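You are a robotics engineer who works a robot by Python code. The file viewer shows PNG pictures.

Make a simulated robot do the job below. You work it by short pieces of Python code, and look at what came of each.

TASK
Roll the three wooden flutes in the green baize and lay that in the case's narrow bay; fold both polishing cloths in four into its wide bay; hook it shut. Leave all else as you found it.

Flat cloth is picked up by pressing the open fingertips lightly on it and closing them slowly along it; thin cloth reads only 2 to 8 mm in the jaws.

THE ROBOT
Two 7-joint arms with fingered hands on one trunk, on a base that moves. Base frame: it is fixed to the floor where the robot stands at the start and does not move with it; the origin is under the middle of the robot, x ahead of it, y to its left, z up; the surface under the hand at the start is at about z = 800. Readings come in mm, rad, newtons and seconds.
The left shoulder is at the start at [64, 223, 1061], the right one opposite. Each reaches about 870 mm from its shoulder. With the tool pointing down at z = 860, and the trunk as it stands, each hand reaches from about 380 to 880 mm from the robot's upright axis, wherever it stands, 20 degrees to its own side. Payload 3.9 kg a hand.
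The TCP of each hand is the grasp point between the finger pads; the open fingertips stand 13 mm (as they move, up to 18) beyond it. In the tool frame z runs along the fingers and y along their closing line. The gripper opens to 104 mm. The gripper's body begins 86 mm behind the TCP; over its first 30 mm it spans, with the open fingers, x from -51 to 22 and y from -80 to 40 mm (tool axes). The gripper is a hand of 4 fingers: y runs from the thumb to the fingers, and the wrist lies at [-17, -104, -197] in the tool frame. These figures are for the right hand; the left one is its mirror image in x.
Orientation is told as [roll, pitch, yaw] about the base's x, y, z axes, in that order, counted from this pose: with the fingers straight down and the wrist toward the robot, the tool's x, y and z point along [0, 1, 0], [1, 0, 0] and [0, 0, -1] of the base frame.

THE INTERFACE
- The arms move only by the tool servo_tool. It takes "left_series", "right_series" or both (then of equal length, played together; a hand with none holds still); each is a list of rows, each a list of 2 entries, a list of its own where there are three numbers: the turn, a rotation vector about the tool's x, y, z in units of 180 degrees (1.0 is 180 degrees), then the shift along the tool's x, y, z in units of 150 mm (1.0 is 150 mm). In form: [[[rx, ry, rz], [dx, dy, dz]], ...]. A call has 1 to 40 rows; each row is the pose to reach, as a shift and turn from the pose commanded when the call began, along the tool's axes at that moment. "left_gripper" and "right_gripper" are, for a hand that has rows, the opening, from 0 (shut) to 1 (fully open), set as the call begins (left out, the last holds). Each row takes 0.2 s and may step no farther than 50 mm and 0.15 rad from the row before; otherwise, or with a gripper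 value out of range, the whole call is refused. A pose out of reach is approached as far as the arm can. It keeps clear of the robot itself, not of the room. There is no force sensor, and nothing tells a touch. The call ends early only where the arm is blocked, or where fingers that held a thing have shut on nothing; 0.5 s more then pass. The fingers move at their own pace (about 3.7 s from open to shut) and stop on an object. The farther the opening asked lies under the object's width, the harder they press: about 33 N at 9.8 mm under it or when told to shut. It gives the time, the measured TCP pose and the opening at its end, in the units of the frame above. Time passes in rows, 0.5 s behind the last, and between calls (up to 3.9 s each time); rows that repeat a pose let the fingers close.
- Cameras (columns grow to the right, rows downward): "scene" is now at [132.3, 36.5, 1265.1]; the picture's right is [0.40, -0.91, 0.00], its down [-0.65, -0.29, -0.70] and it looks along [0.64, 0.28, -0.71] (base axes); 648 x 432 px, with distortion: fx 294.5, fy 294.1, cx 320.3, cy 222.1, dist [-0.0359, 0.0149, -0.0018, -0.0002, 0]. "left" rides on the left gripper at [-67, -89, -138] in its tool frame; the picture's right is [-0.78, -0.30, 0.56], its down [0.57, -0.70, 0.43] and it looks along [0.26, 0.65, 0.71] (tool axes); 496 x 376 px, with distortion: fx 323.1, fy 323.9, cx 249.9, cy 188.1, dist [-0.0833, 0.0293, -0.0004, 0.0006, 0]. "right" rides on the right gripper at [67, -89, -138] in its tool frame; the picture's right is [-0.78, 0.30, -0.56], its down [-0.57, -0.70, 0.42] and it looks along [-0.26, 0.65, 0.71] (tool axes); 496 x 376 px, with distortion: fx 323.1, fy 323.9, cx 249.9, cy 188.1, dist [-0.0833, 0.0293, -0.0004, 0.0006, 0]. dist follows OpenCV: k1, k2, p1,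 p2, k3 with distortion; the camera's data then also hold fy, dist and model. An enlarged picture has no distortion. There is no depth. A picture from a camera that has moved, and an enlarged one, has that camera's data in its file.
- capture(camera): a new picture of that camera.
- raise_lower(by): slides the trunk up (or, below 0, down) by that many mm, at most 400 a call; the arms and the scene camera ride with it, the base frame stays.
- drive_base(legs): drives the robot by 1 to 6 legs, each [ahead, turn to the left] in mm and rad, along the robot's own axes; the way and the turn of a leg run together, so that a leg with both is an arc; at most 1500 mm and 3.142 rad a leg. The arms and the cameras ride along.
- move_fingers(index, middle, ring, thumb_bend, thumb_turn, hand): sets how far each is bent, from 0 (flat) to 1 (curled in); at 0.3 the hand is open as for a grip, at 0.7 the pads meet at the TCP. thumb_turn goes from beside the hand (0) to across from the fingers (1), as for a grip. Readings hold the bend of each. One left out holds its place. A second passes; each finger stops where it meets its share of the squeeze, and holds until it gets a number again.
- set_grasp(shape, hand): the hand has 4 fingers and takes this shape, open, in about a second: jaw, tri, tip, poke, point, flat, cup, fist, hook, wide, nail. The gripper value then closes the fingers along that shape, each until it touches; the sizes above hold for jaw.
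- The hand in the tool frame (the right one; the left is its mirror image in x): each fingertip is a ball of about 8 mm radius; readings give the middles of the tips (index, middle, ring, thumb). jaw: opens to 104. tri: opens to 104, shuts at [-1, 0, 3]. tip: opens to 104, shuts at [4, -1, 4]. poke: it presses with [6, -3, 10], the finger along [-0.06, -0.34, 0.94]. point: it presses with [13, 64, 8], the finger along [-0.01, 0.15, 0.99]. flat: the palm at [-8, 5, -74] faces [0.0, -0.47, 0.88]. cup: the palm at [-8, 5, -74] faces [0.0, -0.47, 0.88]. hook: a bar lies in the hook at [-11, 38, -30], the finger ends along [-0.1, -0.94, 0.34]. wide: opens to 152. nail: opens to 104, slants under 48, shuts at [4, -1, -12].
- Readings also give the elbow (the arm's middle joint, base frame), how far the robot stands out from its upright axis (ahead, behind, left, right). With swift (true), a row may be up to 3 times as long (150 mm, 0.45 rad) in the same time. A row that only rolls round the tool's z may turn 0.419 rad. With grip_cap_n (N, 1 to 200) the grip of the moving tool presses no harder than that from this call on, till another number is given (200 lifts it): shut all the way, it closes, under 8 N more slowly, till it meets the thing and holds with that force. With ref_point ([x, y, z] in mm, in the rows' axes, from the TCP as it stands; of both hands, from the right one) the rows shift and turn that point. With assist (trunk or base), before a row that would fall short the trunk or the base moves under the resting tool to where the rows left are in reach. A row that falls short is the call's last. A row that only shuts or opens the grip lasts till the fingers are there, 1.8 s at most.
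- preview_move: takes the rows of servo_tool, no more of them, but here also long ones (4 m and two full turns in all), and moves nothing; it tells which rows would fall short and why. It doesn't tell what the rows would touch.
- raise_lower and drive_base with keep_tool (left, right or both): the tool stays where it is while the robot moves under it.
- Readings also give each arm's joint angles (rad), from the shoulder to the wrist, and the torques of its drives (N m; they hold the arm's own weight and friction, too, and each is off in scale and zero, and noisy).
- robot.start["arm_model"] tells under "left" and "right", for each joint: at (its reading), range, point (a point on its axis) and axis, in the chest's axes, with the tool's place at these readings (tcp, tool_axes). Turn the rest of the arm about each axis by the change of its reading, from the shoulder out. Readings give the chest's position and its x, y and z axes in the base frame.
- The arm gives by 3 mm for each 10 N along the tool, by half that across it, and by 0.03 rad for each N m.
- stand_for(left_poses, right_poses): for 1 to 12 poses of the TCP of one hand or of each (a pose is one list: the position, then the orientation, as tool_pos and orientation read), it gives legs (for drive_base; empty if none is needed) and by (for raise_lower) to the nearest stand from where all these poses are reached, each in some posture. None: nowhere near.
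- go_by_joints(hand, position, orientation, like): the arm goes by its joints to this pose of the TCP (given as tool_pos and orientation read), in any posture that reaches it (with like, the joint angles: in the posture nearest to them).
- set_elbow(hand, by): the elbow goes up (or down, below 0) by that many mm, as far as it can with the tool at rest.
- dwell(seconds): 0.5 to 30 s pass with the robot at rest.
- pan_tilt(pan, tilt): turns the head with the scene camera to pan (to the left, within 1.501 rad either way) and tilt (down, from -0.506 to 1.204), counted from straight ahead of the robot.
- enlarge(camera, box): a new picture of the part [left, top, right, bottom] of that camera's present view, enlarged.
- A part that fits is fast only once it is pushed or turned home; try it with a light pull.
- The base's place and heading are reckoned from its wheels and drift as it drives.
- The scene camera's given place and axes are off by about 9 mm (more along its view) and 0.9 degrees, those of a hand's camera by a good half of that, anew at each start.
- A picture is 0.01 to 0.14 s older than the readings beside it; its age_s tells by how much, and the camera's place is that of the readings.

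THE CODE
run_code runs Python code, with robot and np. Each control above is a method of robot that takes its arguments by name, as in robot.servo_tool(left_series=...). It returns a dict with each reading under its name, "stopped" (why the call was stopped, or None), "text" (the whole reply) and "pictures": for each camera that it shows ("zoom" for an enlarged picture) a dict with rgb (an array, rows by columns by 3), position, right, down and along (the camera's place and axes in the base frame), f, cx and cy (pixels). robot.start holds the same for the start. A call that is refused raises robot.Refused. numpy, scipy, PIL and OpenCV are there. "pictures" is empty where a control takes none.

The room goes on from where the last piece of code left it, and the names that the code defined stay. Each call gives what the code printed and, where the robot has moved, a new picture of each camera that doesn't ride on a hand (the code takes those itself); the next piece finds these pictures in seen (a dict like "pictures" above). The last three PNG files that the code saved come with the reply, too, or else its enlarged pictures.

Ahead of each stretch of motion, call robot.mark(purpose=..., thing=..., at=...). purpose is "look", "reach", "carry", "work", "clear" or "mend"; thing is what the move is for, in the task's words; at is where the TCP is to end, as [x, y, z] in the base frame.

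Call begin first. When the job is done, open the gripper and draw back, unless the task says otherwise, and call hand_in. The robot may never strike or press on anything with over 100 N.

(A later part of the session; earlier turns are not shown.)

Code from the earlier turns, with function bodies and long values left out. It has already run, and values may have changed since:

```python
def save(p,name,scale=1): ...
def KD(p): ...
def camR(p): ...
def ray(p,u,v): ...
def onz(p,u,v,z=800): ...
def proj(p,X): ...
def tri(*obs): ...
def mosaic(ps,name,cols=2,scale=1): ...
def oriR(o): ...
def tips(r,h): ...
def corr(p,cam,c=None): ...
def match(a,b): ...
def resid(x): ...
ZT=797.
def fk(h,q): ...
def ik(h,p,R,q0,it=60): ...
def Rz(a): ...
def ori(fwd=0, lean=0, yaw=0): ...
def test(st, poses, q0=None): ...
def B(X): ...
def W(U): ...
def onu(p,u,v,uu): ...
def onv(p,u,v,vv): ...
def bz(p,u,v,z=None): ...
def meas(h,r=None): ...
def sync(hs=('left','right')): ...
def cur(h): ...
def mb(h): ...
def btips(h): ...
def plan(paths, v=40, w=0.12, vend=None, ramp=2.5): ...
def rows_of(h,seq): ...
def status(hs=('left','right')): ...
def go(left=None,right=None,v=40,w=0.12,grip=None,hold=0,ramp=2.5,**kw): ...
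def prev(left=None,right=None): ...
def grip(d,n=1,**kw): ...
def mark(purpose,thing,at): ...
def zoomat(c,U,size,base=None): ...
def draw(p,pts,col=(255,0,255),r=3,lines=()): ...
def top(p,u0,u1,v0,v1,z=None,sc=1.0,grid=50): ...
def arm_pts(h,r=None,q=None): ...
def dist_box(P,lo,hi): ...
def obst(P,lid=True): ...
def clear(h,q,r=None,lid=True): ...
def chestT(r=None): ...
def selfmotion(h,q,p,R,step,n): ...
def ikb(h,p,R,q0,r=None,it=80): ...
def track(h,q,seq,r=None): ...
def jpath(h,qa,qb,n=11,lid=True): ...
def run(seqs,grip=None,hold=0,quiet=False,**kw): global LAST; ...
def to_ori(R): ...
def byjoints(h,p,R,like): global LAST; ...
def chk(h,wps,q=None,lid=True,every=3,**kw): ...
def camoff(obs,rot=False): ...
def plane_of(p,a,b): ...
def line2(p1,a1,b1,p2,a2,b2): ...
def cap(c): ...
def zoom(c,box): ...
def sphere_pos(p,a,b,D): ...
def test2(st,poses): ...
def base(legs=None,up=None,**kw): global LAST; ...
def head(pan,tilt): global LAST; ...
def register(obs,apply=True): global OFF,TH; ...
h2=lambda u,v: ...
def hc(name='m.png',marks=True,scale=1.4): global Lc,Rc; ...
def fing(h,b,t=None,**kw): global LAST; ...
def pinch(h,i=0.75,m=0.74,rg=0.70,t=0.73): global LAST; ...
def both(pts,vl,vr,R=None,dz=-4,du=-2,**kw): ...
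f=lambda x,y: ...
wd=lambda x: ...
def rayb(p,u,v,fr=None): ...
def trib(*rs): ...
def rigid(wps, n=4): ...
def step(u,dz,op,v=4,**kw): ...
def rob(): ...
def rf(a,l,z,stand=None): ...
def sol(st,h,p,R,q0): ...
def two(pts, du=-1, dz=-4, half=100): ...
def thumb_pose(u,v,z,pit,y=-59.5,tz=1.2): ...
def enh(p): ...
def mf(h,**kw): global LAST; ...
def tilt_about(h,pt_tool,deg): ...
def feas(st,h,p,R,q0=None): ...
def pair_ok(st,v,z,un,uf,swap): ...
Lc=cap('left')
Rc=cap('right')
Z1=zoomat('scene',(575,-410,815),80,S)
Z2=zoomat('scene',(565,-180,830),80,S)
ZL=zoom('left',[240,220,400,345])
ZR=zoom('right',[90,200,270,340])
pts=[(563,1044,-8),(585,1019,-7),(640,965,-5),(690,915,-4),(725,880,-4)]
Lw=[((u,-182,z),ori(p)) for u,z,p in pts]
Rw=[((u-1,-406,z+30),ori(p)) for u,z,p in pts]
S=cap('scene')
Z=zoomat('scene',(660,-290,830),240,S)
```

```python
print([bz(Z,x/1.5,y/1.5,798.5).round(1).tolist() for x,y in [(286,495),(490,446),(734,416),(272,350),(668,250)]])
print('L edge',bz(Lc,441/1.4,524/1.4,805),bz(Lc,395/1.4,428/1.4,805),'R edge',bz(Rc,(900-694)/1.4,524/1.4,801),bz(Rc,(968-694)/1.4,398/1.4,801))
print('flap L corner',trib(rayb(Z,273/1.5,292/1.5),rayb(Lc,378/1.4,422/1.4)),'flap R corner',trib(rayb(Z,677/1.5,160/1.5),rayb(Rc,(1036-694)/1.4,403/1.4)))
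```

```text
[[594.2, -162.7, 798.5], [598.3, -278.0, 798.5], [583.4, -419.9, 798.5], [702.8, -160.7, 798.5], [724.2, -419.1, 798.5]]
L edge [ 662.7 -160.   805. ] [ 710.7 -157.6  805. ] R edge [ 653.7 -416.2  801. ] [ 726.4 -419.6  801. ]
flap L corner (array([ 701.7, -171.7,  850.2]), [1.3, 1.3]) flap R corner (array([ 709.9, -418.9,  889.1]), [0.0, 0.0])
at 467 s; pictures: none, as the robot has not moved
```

```python
Lw=[((700,-180,870),ori(-15)),((676,-178,856),ori(-25)),((663,-177,842),ori(-28))]
Rw=[((680,-406,890),ori(-15)),((635,-406,864),ori(-25)),((615,-406,842),ori(-28))]
chk('left',Lw,every=3); chk('right',Rw,every=3)
mark('work','orange polishing cloth',(670,-177,820))
go(left=Lw,right=Rw,v=[14,14,10])
S=cap('scene'); Z=zoomat('scene',(660,-290,815),220,S); save(Z,'z.png',1.5); hc()
```

```text
0 [ 720.1 -181.6  878.4] [0.98, 0.76, -1.01, 1.61, 0.74, -1.32, 1.11] mg 0.69 el [ 396.5   89.7 1064.5] {'case': 220, 'bench': 196, 'wall': 249, 'lid': 347}
3 [ 685.1 -178.7  862.2] [1.01, 0.72, -0.98, 1.52, 0.99, -1.46, 1.01] mg 0.54 el [ 403.3   77.4 1067.5] {'case': 229, 'bench': 188, 'wall': 240, 'lid': 346}
5 [ 663. -177.  842.] [0.99, 0.7, -0.98, 1.5, 1.06, -1.51, 0.99] mg 0.50 el [ 401.3   75.4 1060.5] {'case': 225, 'bench': 168, 'wall': 243, 'lid': 347}
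0 [ 714.9 -406.   906.4] [1.5, 0.85, -1.54, 1.19, -1.71, 0.92, -2.48] mg 0.52 el [ 360.8 -613.5 1195.5] {'case': 656, 'bench': 224, 'wall': 246, 'lid': 630}
3 [ 644.7 -406.   871. ] [1.45, 0.85, -1.55, 1.22, -1.55, 1.11, -2.56] mg 0.44 el [ 359.  -617.7 1181.9] {'case': 648, 'bench': 197, 'wall': 253, 'lid': 633}
5 [ 615. -406.  842.] [1.41, 0.85, -1.57, 1.25, -1.53, 1.13, -2.55] mg 0.45 el [ 356.9 -621.3 1170. ] {'case': 641, 'bench': 168, 'wall': 262, 'lid': 635}
stopped: None {} t 469.6 chest 1157.5
l tcp [ 663.4 -176.6  842.1] dev [0.4 0.4 0.1] rot dev 0.003 w 1.5 elbow [ 401.7   75.7 1061.8] q [0.99, 0.7, -0.99, 1.5, 1.06, -1.5, 0.99]
r tcp [ 615.4 -405.3  842.4] dev [0.4 0.7 0.4] rot dev 0.002 w 0.0 elbow [ 356.4 -621.5 1169. ] q [1.4, 0.85, -1.56, 1.24, -1.54, 1.13, -2.55]
at 470 s; pictures: scene, z.png, m.png
```

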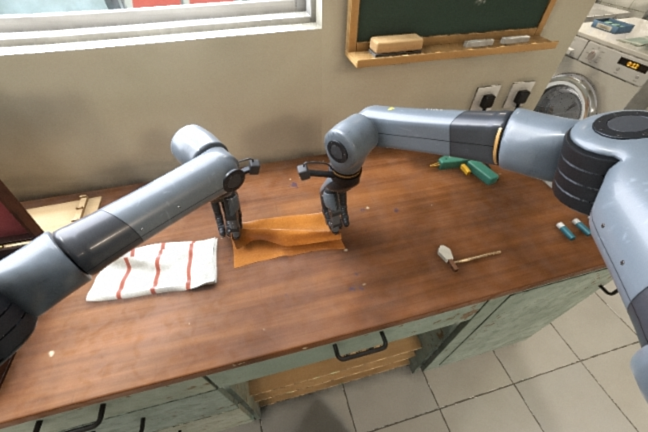

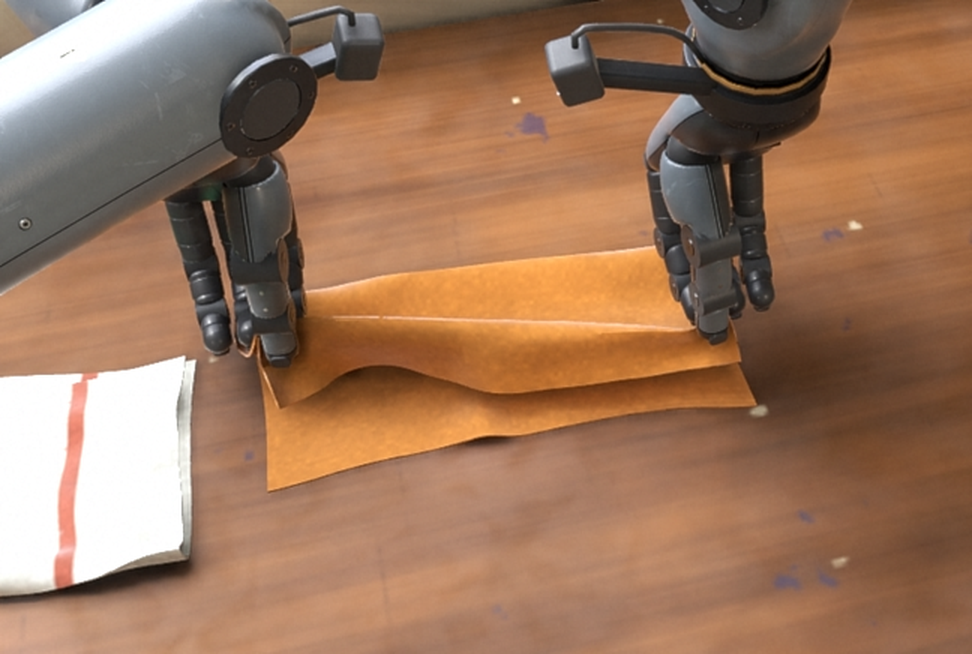

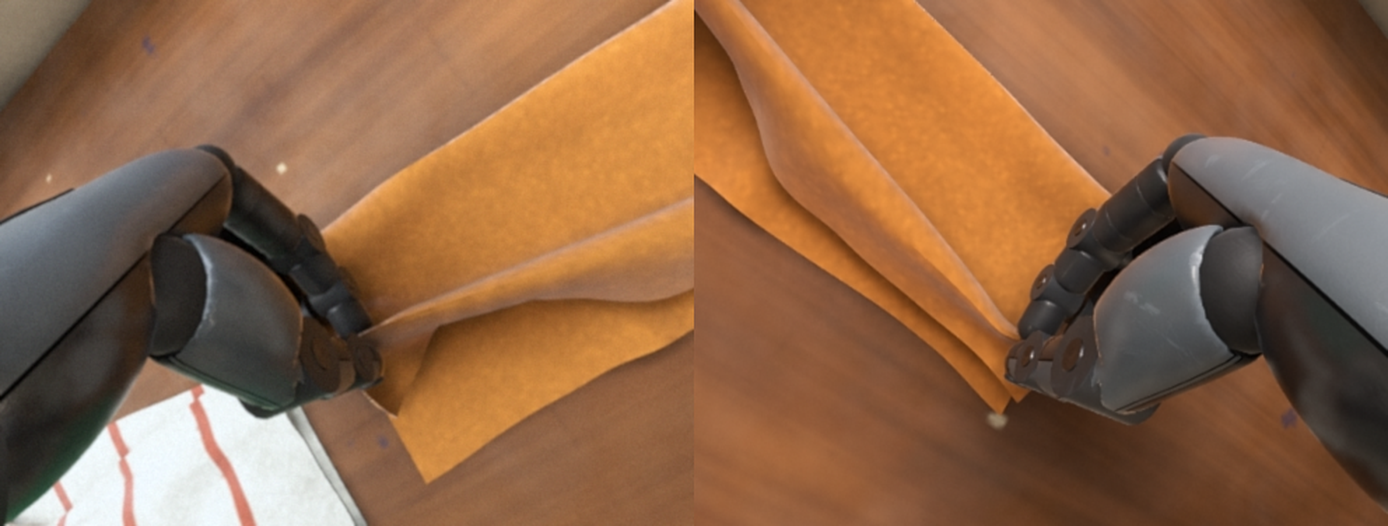

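```python
status()
hc()
```

```text
l tcp [ 663.4 -176.6  842.1] dev [0.4 0.4 0.1] rot dev 0.003 w 1.5 elbow [ 401.7   75.7 1061.8] q [0.99, 0.7, -0.99, 1.5, 1.06, -1.5, 0.99]
r tcp [ 615.4 -405.3  842.4] dev [0.4 0.7 0.4] rot dev 0.002 w 0.0 elbow [ 356.4 -621.5 1169. ] q [1.4, 0.85, -1.56, 1.24, -1.54, 1.13, -2.55]
at 470 s; pictures: m.png
```

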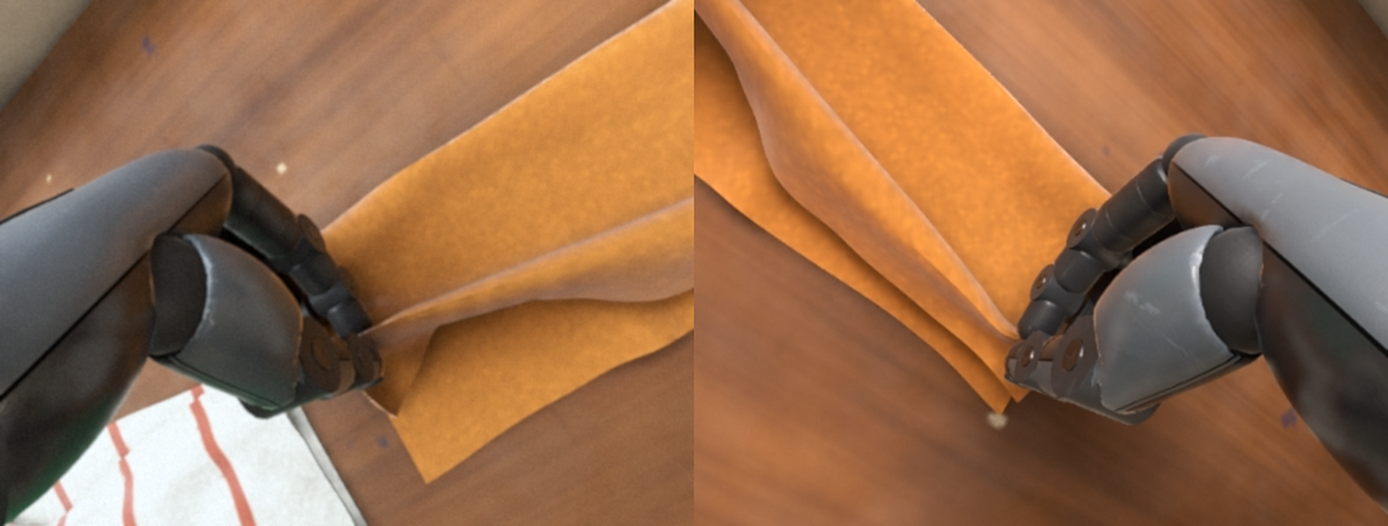

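```python
S=cap('scene'); save(S,'s.png',2)
Z=zoomat('scene',(650,-290,810),170); save(Z,'z.png',1.6)
print(btips('left'));print(btips('right'))
```

```text
[[ 667.4 -184.   839.2]
 [ 664.5 -165.8  845.6]
 [ 670.3 -146.8  838.6]
 [ 651.2 -178.3  844.1]]
[[ 616.8 -397.2  843.8]
 [ 617.9 -415.8  844.3]
 [ 622.9 -435.4  838.4]
 [ 604.7 -402.2  845. ]]
at 470 s; pictures: s.png, z.png
```

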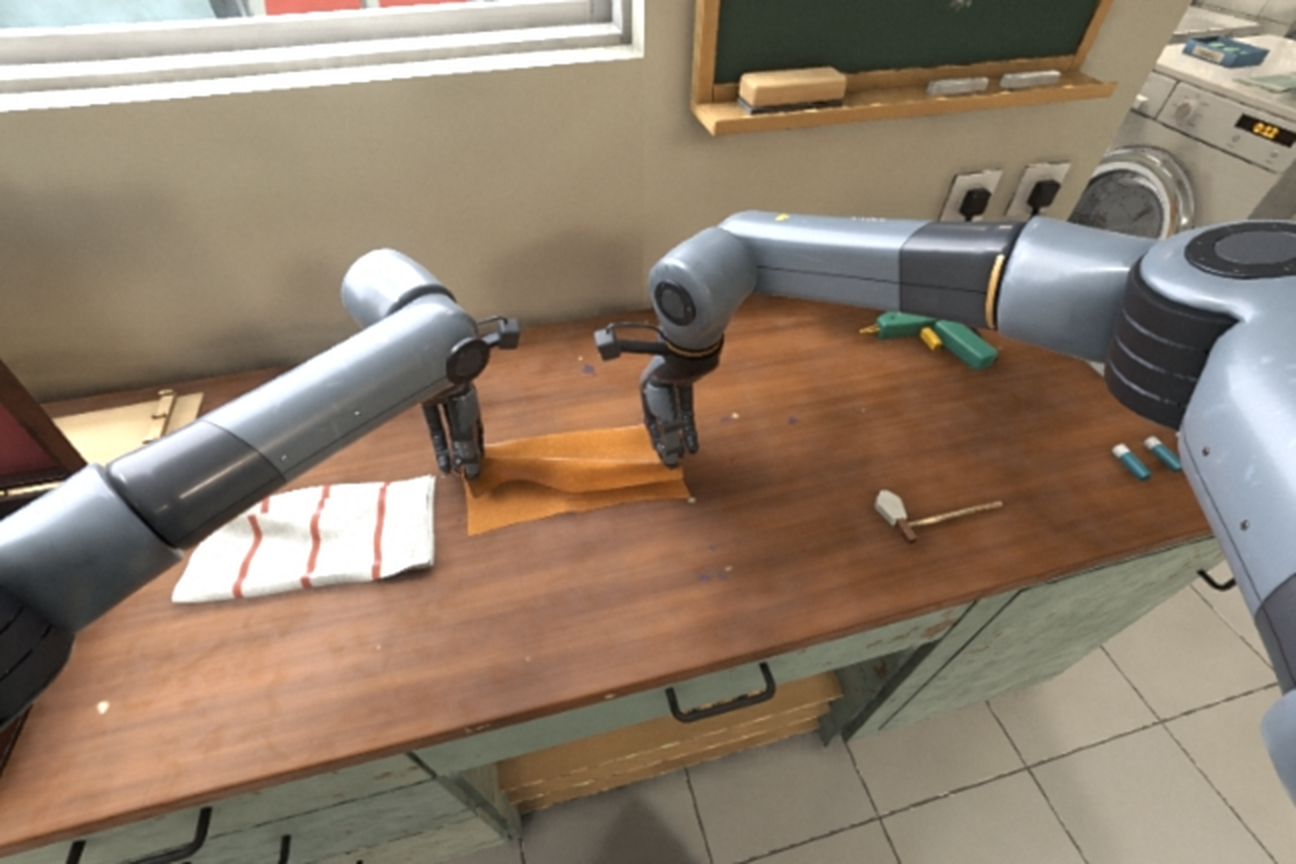

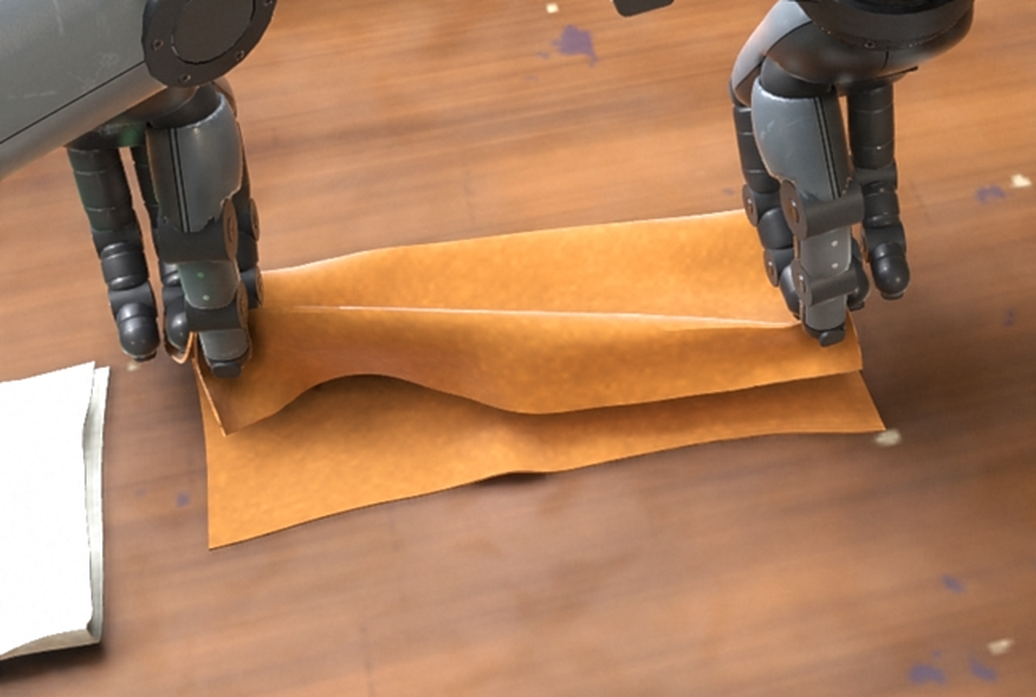

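```python
mark('work','orange polishing cloth',(671,-177,818))
go(left=[((668,-177,828),ori(-16)),((671,-177,819),ori(-4))],right=[((618,-406,826),ori(-14)),((620,-406,815),ori(-2))],v=14,w=0.09)
status(); print(btips('left'));print(btips('right'))
hc(); Z=zoomat('scene',(650,-290,810),170); save(Z,'z.png',1.6)
```

```text
stopped: None {} t 471.5 chest 1156.9
l tcp [ 670.5 -177.   820.4] dev [-0.5  0.   1.4] rot dev 0.002 w 1.4 elbow [ 367.2  117.3 1037.1] q [0.82, 0.82, -1.08, 1.77, 0.56, -1.26, 1.25]
r tcp [ 620.3 -405.4  816.8] dev [0.3 0.6 1.8] rot dev 0.006 w 0.0 elbow [ 332.9 -653.  1187.1] q [1.43, 1.0, -1.67, 1.64, -2.13, 0.8, -1.97]
l tcp [ 670.5 -177.   820.4] dev [-0.5  0.   1.4] rot dev 0.002 w 1.4 elbow [ 367.2  117.3 1037.1] q [0.82, 0.82, -1.08, 1.77, 0.56, -1.26, 1.25]
r tcp [ 620.3 -405.4  816.8] dev [0.3 0.6 1.8] rot dev 0.006 w 0.0 elbow [ 332.9 -653.  1187.1] q [1.43, 1.0, -1.67, 1.64, -2.13, 0.8, -1.97]
[[ 675.4 -184.4  819.4]
 [ 670.2 -165.4  824. ]
 [ 678.2 -147.2  819.9]
 [ 658.6 -178.7  817.3]]
[[ 620.9 -397.3  818.7]
 [ 620.7 -416.1  818.8]
 [ 628.8 -435.5  816.5]
 [ 609.5 -402.3  814.3]]
at 472 s; pictures: scene, m.png, z.png
```

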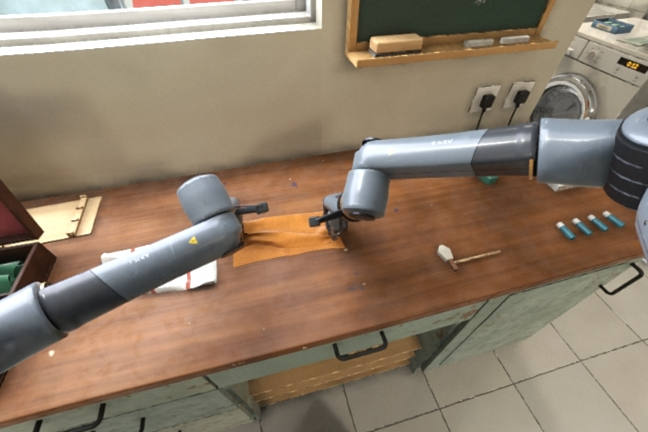

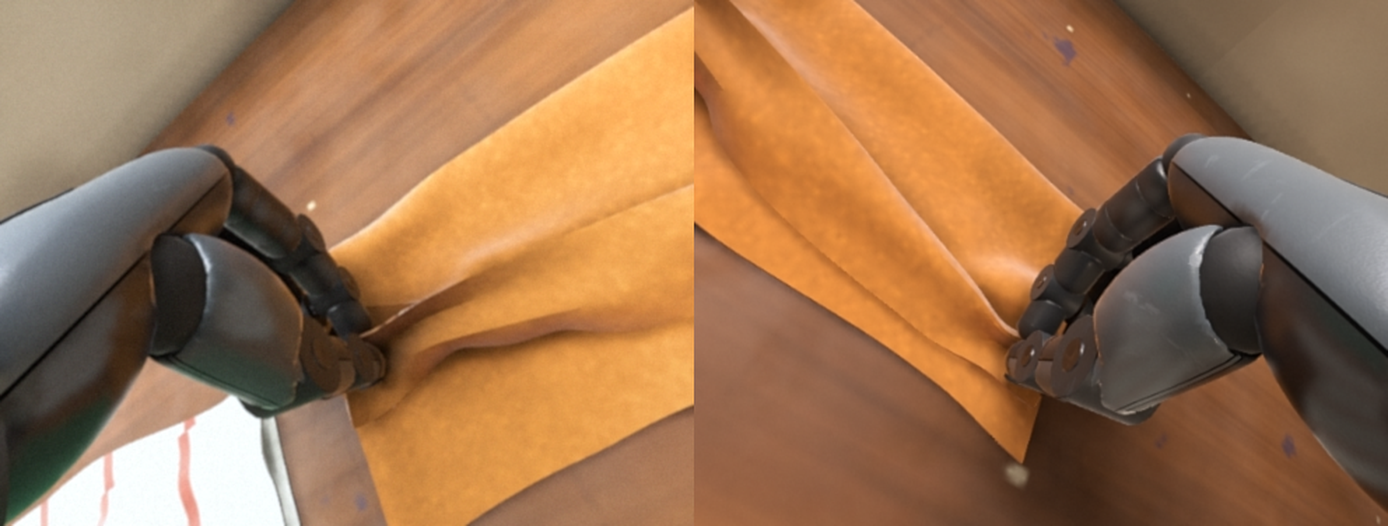

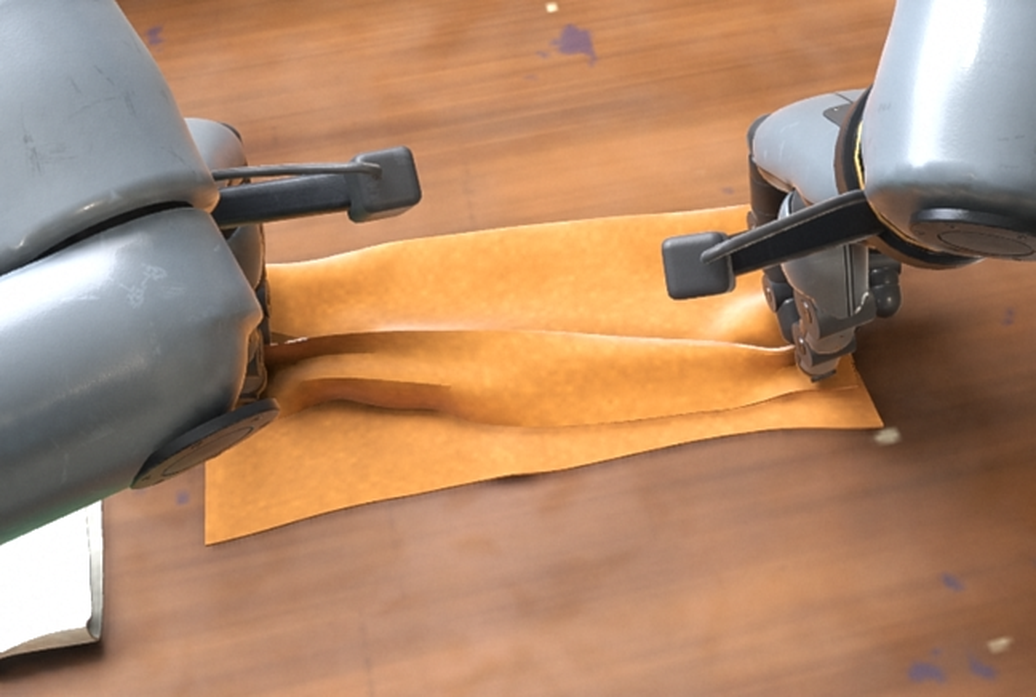

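```python
mf('left',thumb_bend=0.42); mf('right',thumb_bend=0.54)
print(btips('left'));print(btips('right'))
hc(); Z=zoomat('scene',(650,-290,810),170); save(Z,'z.png',1.6)
```

```text
None 28.0 [[-6.4, -3.5, -3.2], [10.7, -1.6, -3.5], [29.8, 7.8, -0.1], [1.3, -45.8, 2.2]] [0.75, 0.74, 0.7, 0.49, 1.0] [1.  0.6 0.2]
None 13.2 [[6.6, -2.7, -3.2], [-10.6, -0.1, -2.8], [-30.1, 8.5, -0.1], [-0.4, -28.7, 3.2]] [0.75, 0.74, 0.7, 0.6, 1.0] [0.2 0.5 0.7]
[[ 668.9 -182.9  822.4]
 [ 670.8 -165.8  822.6]
 [ 680.  -146.8  818.6]
 [ 626.3 -175.2  820. ]]
[[ 617.6 -398.9  819. ]
 [ 620.2 -416.1  818.5]
 [ 628.8 -435.6  815.4]
 [ 591.5 -406.   813.4]]
at 474 s; pictures: scene, m.png, z.png
```

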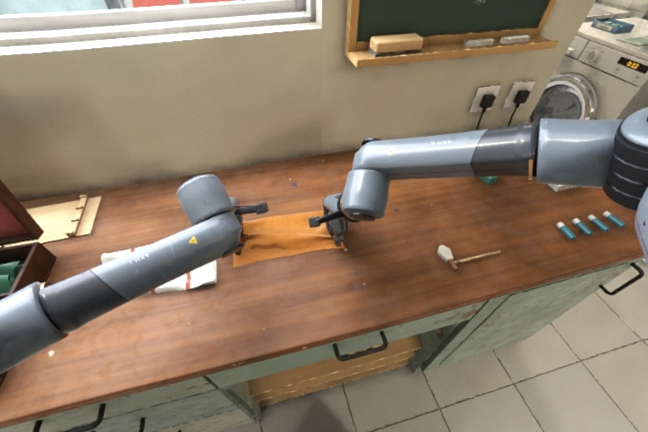

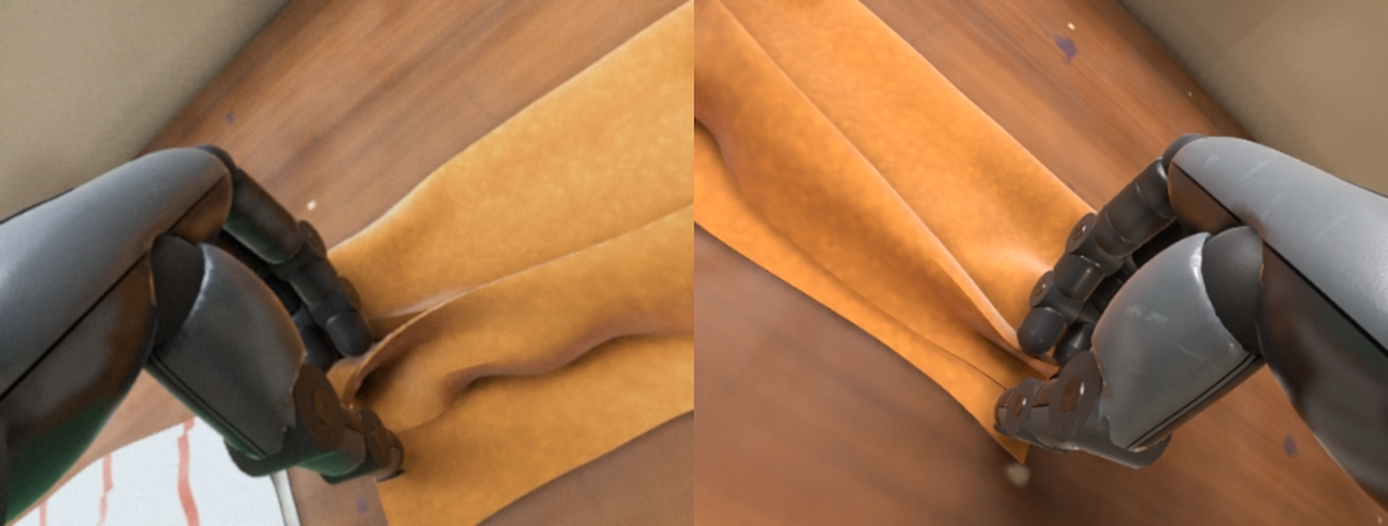

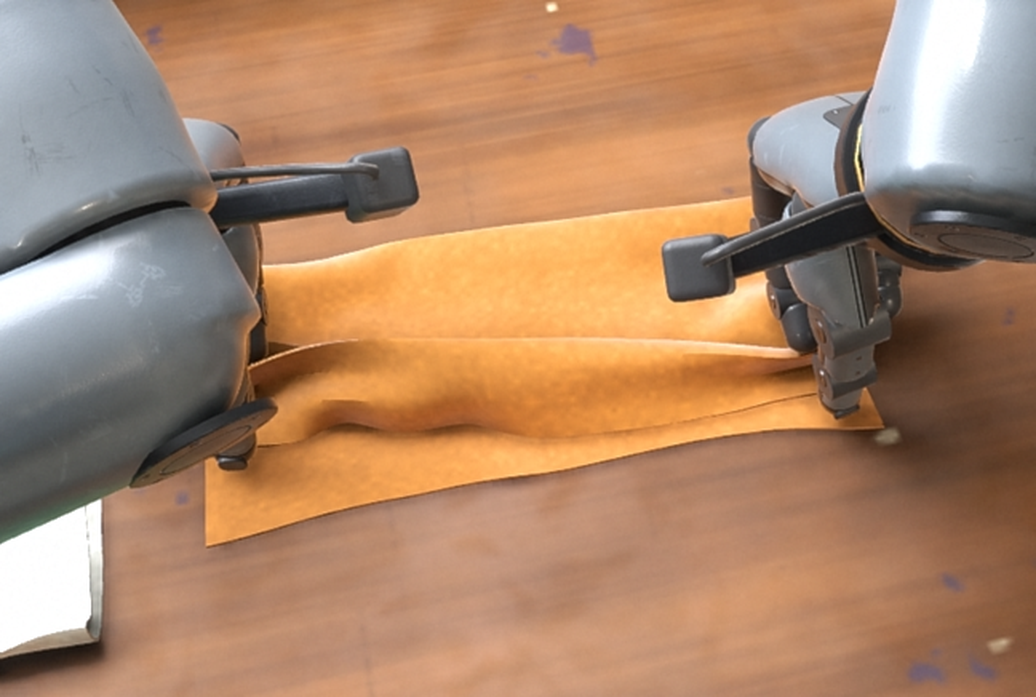

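```python
a=zoom('left',[200,150,496,376]); b=zoom('right',[0,130,296,356])
save(a,'a.png',1.6); save(b,'b.png',1.6)
```

```text
at 474 s; pictures: a.png, b.png
```

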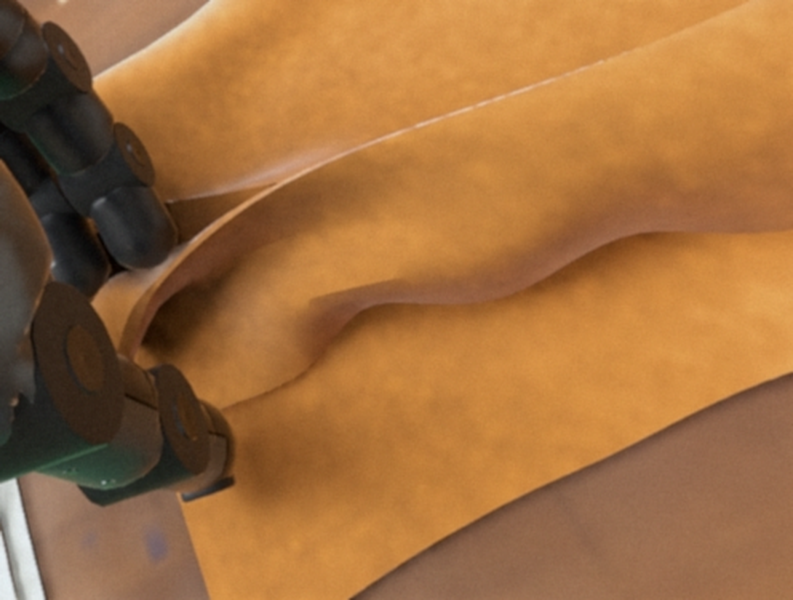

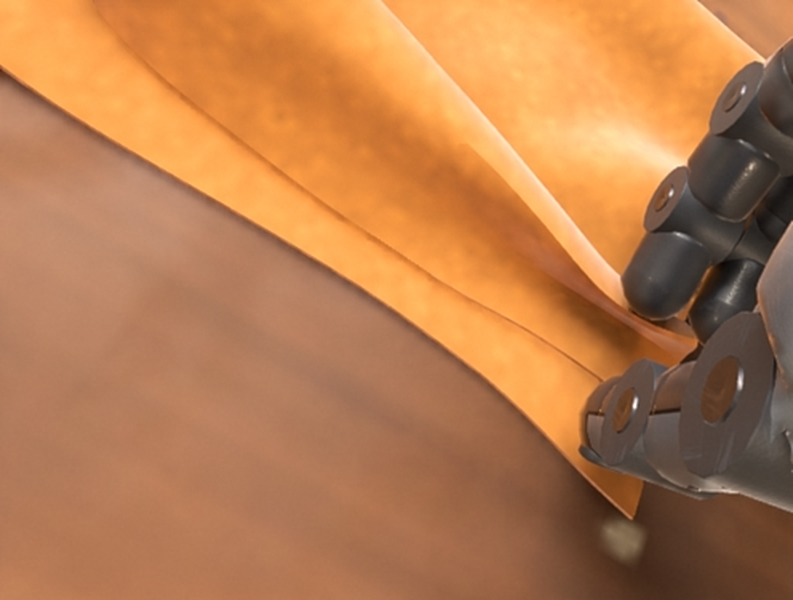

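```python
go(left=[((671,-180,832),ori(2))],right=[((630,-404,828),ori(2))],v=14,w=0.09)
fing('left',0.57,0.64); fing('right',0.57,0.60)
print(btips('left'));print(btips('right'))
hc()
```

```text
stopped: None {} t 476.1 chest 1156.7
l tcp [ 670.9 -179.4  832.1] dev [-0.1  0.6  0.1] rot dev 0.005 w 28.0 elbow [ 359.4  125.6 1033.9] q [0.79, 0.84, -1.09, 1.84, 0.43, -1.25, 1.32]
r tcp [ 630.4 -402.6  827.8] dev [ 0.4  1.4 -0.2] rot dev 0.003 w 13.2 elbow [ 332. -653. 1190.] q [1.44, 1.0, -1.66, 1.67, -2.22, 0.8, -1.9]
None 27.7 [[-8.5, 25.1, 4.3], [11.2, 25.3, 4.0], [31.7, 26.8, -0.2], [-1.9, -17.0, 2.8]] [0.56, 0.57, 0.56, 0.63, 1.0] [ 0.3  0.7 -0.2]
None 33.5 [[8.7, 25.6, 2.7], [-11.0, 25.7, 4.4], [-31.5, 25.4, 0.1], [1.4, -22.3, 3.7]] [0.56, 0.56, 0.56, 0.6, 1.0] [ 0.4  1.2 -0.3]
[[ 697.8 -188.5  828.4]
 [ 697.5 -168.4  827.9]
 [ 698.  -147.7  832.7]
 [ 654.4 -181.4  828.3]]
[[ 656.1 -394.1  825.9]
 [ 656.3 -413.8  824.2]
 [ 655.9 -434.3  828.5]
 [ 608.3 -401.5  823.2]]
at 478 s; pictures: scene, m.png
```

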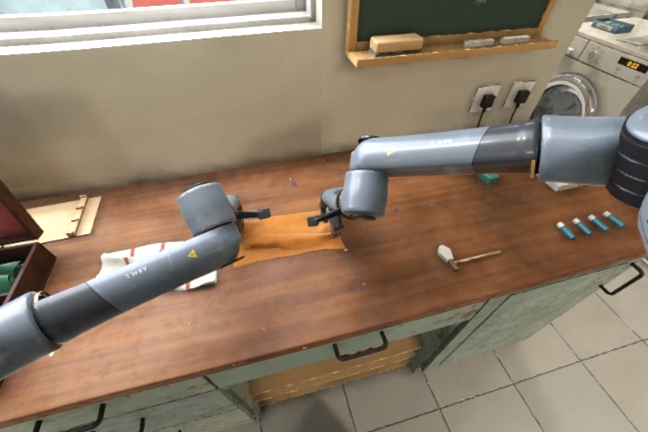

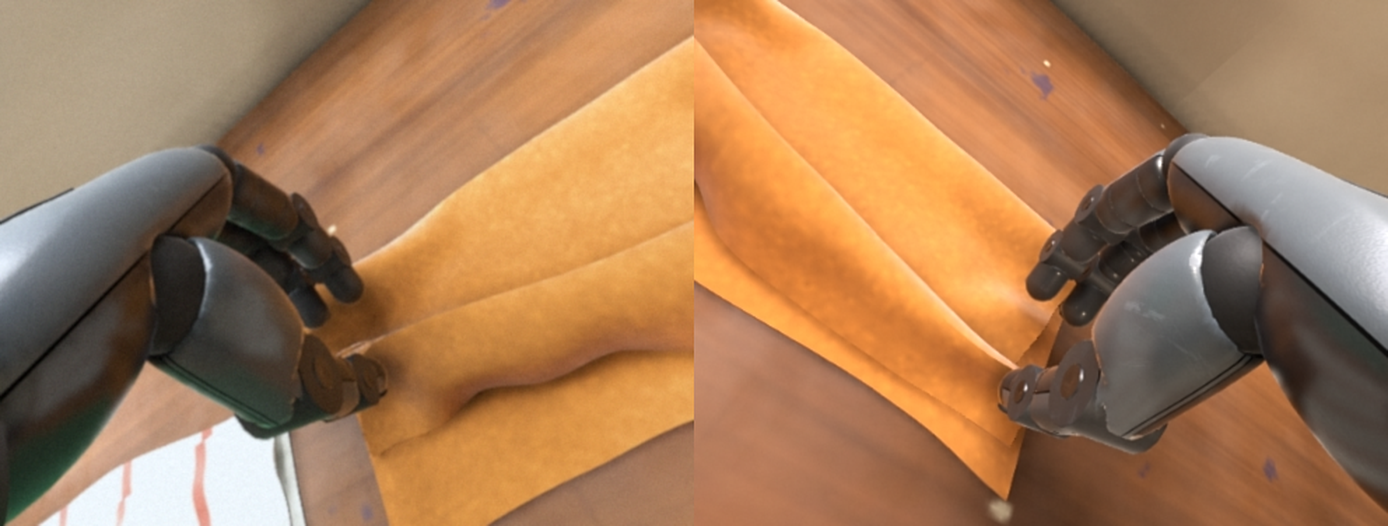

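```python
def Lp(x,y,z=None): return bz(Lc,x/1.4,y/1.4,z).round(1)
def Rp(x,y,z=None): return bz(Rc,(x-694)/1.4,y/1.4,z).round(1)
print('ZT',ZT)
print('L top corner',Lp(380,456,807),'hem',Lp(440,428,807),Lp(600,352,807),Lp(690,350,807),'bottom hem',Lp(495,523,804),Lp(690,424,804),'fold',Lp(370,258,808),Lp(690,38,808))
print('R top corner',Rp(1013,447,803),'hem',Rp(900,370,803),Rp(780,280,803),'bottom corner',Rp(1008,499,800),Rp(900,415,800),'fold',Rp(1060,228,804),Rp(900,100,804))
a=zoom('left',[200,150,496,376]); b=zoom('right',[0,130,296,376])
save(a,'a.png',1.6); save(b,'b.png',1.6)
```

```text
ZT 797.0
L top corner [ 636.3 -167.8  807. ] hem [ 634.2 -194.1  807. ] [ 629.  -253.9  807. ] [ 616.1 -274.6  807. ] bottom hem [ 600.  -197.1  804. ] [ 599.9 -261.6  804. ] fold [ 721.2 -197.   808. ] [ 714.5 -356.8  808. ]
R top corner [ 598.5 -413.7  803. ] hem [ 601.6 -361.1  803. ] [ 606.2 -310.   803. ] bottom corner [ 581.5 -420.2  800. ] [ 588.9 -369.5  800. ] fold [ 715.1 -397.1  804. ] [ 717.3 -293.1  804. ]
at 478 s; pictures: a.png, b.png
```

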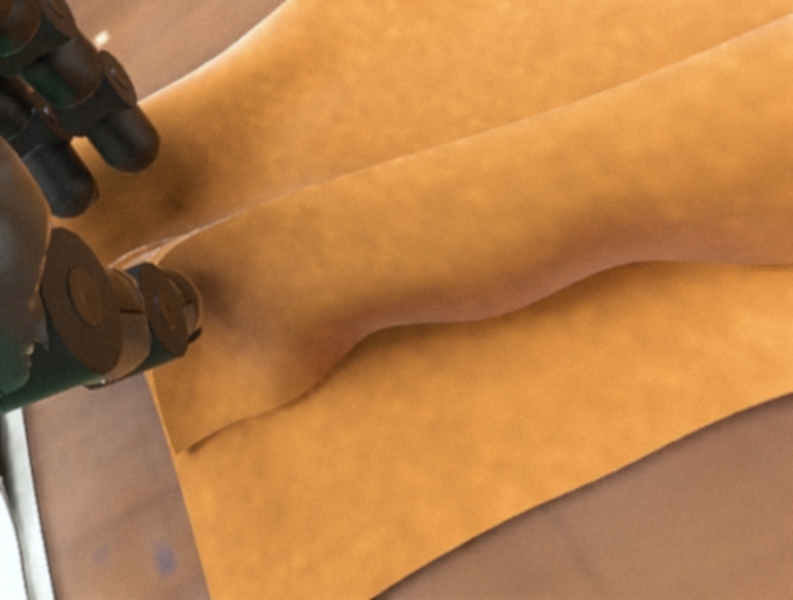

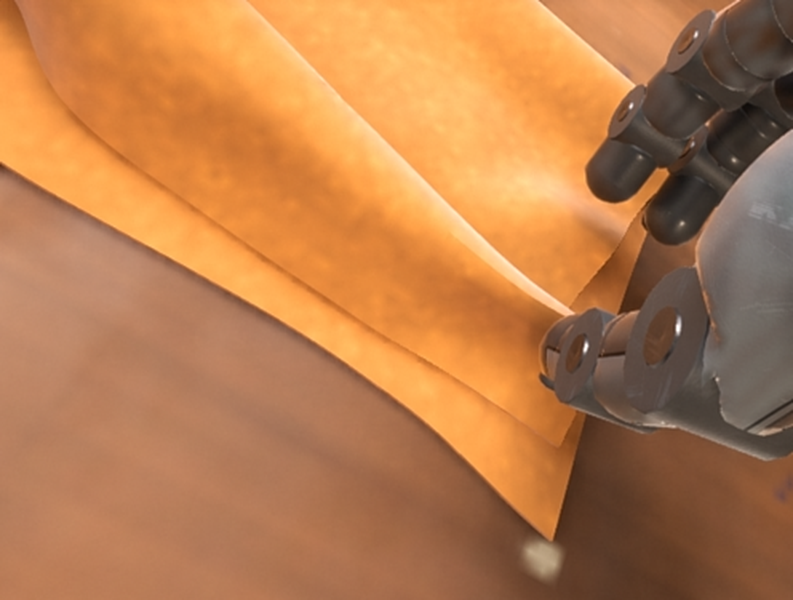

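```python
go(left=[((665,-181,816.5),ori(2))],right=[((630,-403,813.5),ori(2))],v=12,w=0.09)
print(btips('left'));print(btips('right'))
mf('left',thumb_bend=0.36); mf('right',thumb_bend=0.47)
print(btips('left'));print(btips('right'))
hc()
```

```text
stopped: None {} t 479.2 chest 1156.9
l tcp [ 665.9 -180.1  818.7] dev [0.9 0.9 2.2] rot dev 0.006 w 27.2 elbow [ 355.8  124.7 1026.9] q [0.77, 0.83, -1.1, 1.83, 0.39, -1.23, 1.34]
r tcp [ 630.  -402.   815.7] dev [-0.   1.   2.2] rot dev 0.004 w 33.2 elbow [ 335.  -650.7 1183. ] q [1.42, 0.98, -1.66, 1.66, -2.25, 0.8, -1.88]
[[ 692.4 -189.2  815.4]
 [ 692.2 -169.1  814.9]
 [ 692.7 -148.4  819.7]
 [ 649.8 -182.4  815.1]]
[[ 655.6 -393.2  814. ]
 [ 655.9 -412.9  812.3]
 [ 655.4 -433.4  816.6]
 [ 607.8 -400.7  811.2]]
None 61.7 [[-9.1, 26.3, 4.3], [11.0, 26.1, 4.7], [31.7, 26.8, -0.2], [3.1, -49.9, 2.9]] [0.56, 0.56, 0.56, 0.37, 1.0] [0.4 0.7 2. ]
None 48.0 [[8.7, 25.6, 2.7], [-11.0, 25.7, 4.4], [-31.5, 25.4, 0.1], [-1.4, -36.4, 3.3]] [0.56, 0.56, 0.56, 0.5, 1.0] [1.  1.2 2.2]
[[ 691.7 -189.8  814.8]
 [ 691.5 -169.7  814.3]
 [ 692.  -149.   819.1]
 [ 613.2 -177.9  813.9]]
[[ 656.7 -393.   813.9]
 [ 656.9 -412.7  812.2]
 [ 656.5 -433.2  816.5]
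 [ 594.8 -403.2  811.1]]
at 481 s; pictures: scene, m.png
```

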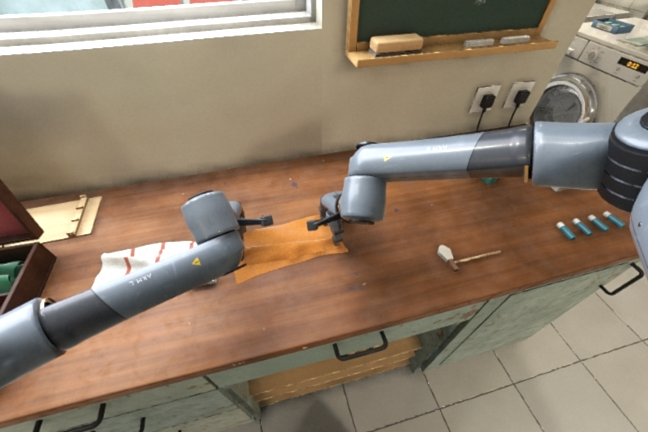

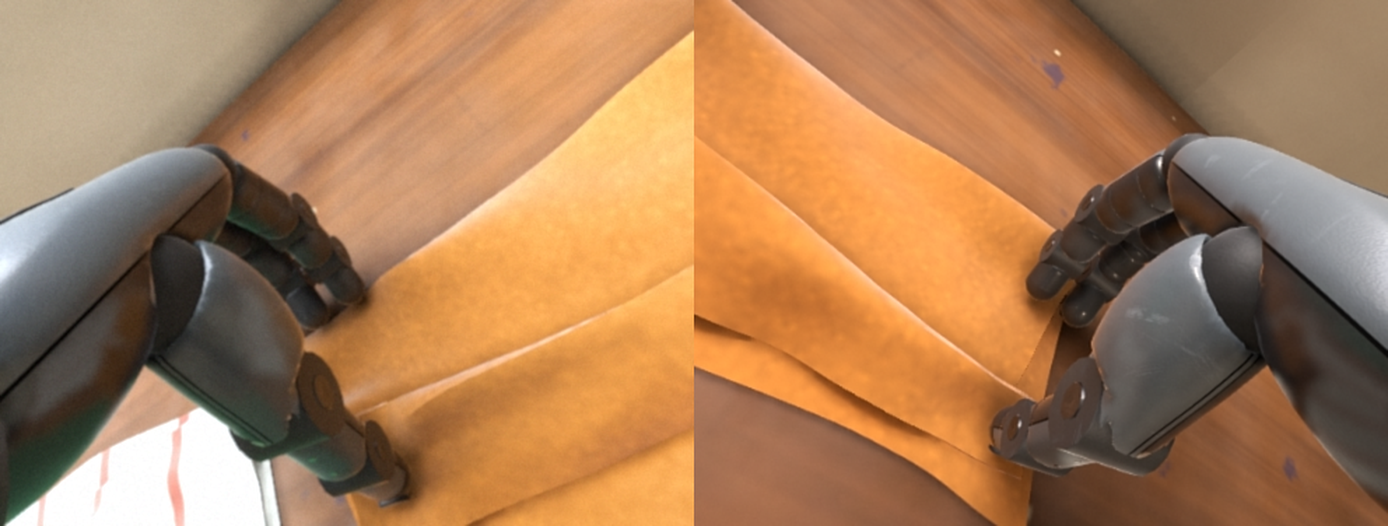

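```python
Z=zoomat('scene',(630,-290,800),190); save(Z,'z.png',1.6)
a=zoom('left',[200,150,496,376]); b=zoom('right',[0,130,296,376])
save(a,'a.png',1.6); save(b,'b.png',1.6)
print('L hem',Lp(480,520,807),Lp(690,433,807),'ridge',Lp(360,412,815),Lp(690,268,815),'fold',Lp(385,272,808),Lp(690,35,808))
print('R top hem',Rp(1020,472,803),Rp(850,395,803),'bottom',Rp(995,522,800),Rp(850,432,800),'fold',Rp(1060,228,804),Rp(900,130,804))
```

```text
L hem [ 593.8 -199.8  807. ] [ 589.6 -259.9  807. ] ridge [ 638.9 -178.1  815. ] [ 622.4 -286.4  815. ] fold [ 690.6 -206.2  808. ] [ 697.2 -349.1  808. ]
R top hem [ 587.7 -412.6  803. ] [ 582.  -348.7  803. ] bottom [ 570.1 -411.   800. ] [ 573.4 -354.9  800. ] fold [ 701.8 -391.5  804. ] [ 688.1 -304.8  804. ]
at 481 s; pictures: z.png, a.png, b.png
```

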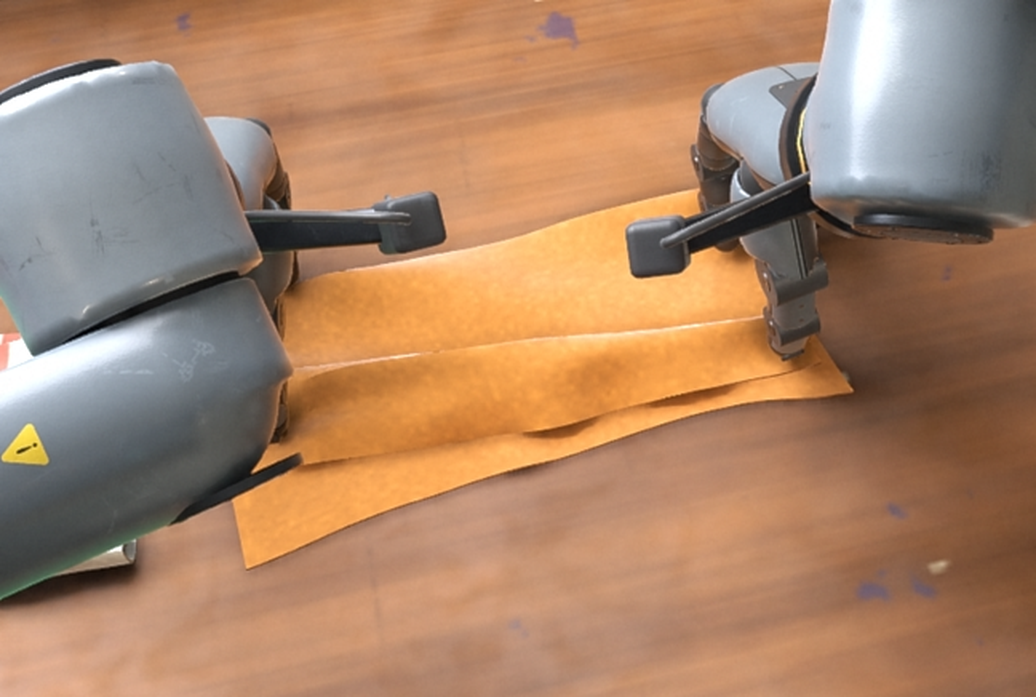

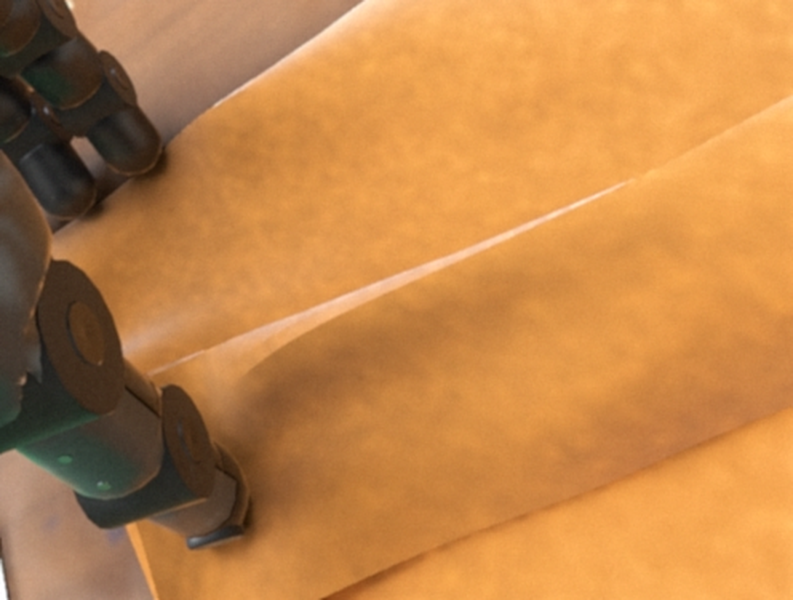

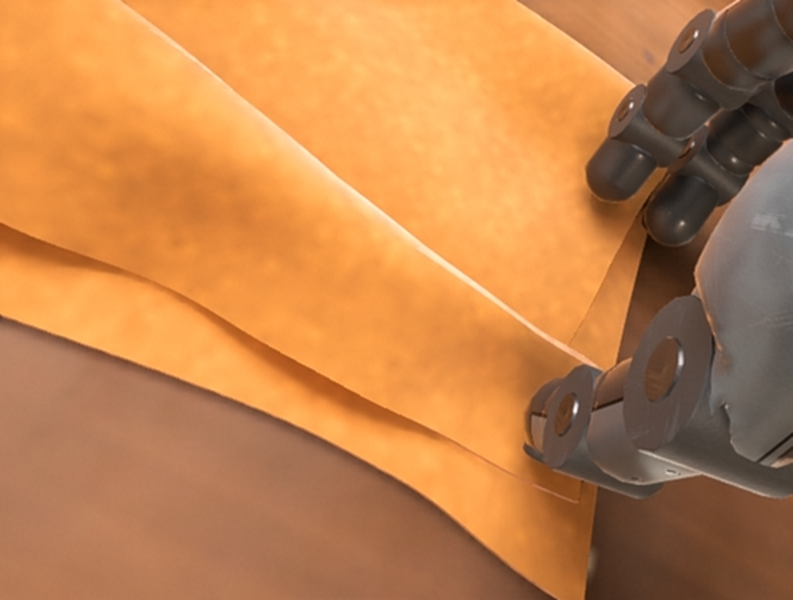

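```python
mark('mend','orange polishing cloth',(630,-181,816))
go(left=[((660,-181,830),ori(1)),((629,-182,832),ori(-2))],right=[((628,-402,826),ori(1)),((620,-400,828),ori(-2))],v=16,w=0.09)
mf('left',thumb_bend=0.63); mf('right',thumb_bend=0.60)
go(left=[((629,-182,815.5),ori(-2))],right=[((620,-400,811.5),ori(-2))],v=12,w=0.09)
print(btips('left'));print(btips('right'))
mf('left',thumb_bend=0.50)
print(btips('left'))
hc()
```

```text
stopped: None {} t 483.3 chest 1156.9
l tcp [ 629.6 -182.   832. ] dev [ 0.6 -0.   0. ] rot dev 0.004 w 64.3 elbow [ 352.5  135.6 1034.1] q [0.76, 0.88, -1.09, 1.96, 0.47, -1.34, 1.35]
r tcp [ 621.  -399.   827.8] dev [ 1.   1.  -0.2] rot dev 0.002 w 50.0 elbow [ 333.7 -651.1 1191. ] q [1.45, 0.99, -1.66, 1.66, -2.11, 0.83, -1.97]
None 29.3 [[-9.1, 26.3, 4.3], [11.0, 26.1, 4.7], [31.7, 26.8, -0.2], [-2.2, -18.1, 2.4]] [0.56, 0.56, 0.56, 0.63, 1.0] [0.6 0.2 0. ]
None 33.7 [[8.7, 25.6, 2.7], [-11.0, 25.7, 4.4], [-31.5, 25.4, 0.1], [1.1, -22.0, 2.6]] [0.56, 0.56, 0.56, 0.58, 1.0] [-0.1  1.4 -0.4]
stopped: None {} t 486.2 chest 1157.1
l tcp [ 630.2 -182.1  818.6] dev [ 1.2 -0.1  3.1] rot dev 0.011 w 28.6 elbow [ 349.7  133.5 1028. ] q [0.74, 0.86, -1.1, 1.93, 0.44, -1.31, 1.35]
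r tcp [ 620.6 -398.8  814.6] dev [0.6 1.2 3.1] rot dev 0.007 w 33.5 elbow [ 336.7 -649.2 1184.1] q [1.42, 0.97, -1.66, 1.64, -2.14, 0.81, -1.95]
[[ 655.1 -190.9  814.4]
 [ 656.1 -171.1  813.3]
 [ 656.9 -150.4  818.2]
 [ 612.  -184.4  816.6]]
[[ 645.2 -390.2  810.1]
 [ 646.2 -409.8  809.5]
 [ 646.  -430.3  813.7]
 [ 598.5 -397.8  812.6]]
None 45.6 [[-8.8, 25.0, 3.6], [11.0, 26.1, 4.7], [31.7, 26.8, -0.2], [0.7, -34.9, 2.7]] [0.57, 0.57, 0.56, 0.51, 1.0] [ 1.  -0.2  3.1]
[[ 655.  -191.   814.5]
 [ 656.  -171.2  813.3]
 [ 656.8 -150.5  818.1]
 [ 595.1 -181.5  816.7]]
at 487 s; pictures: scene, m.png
```

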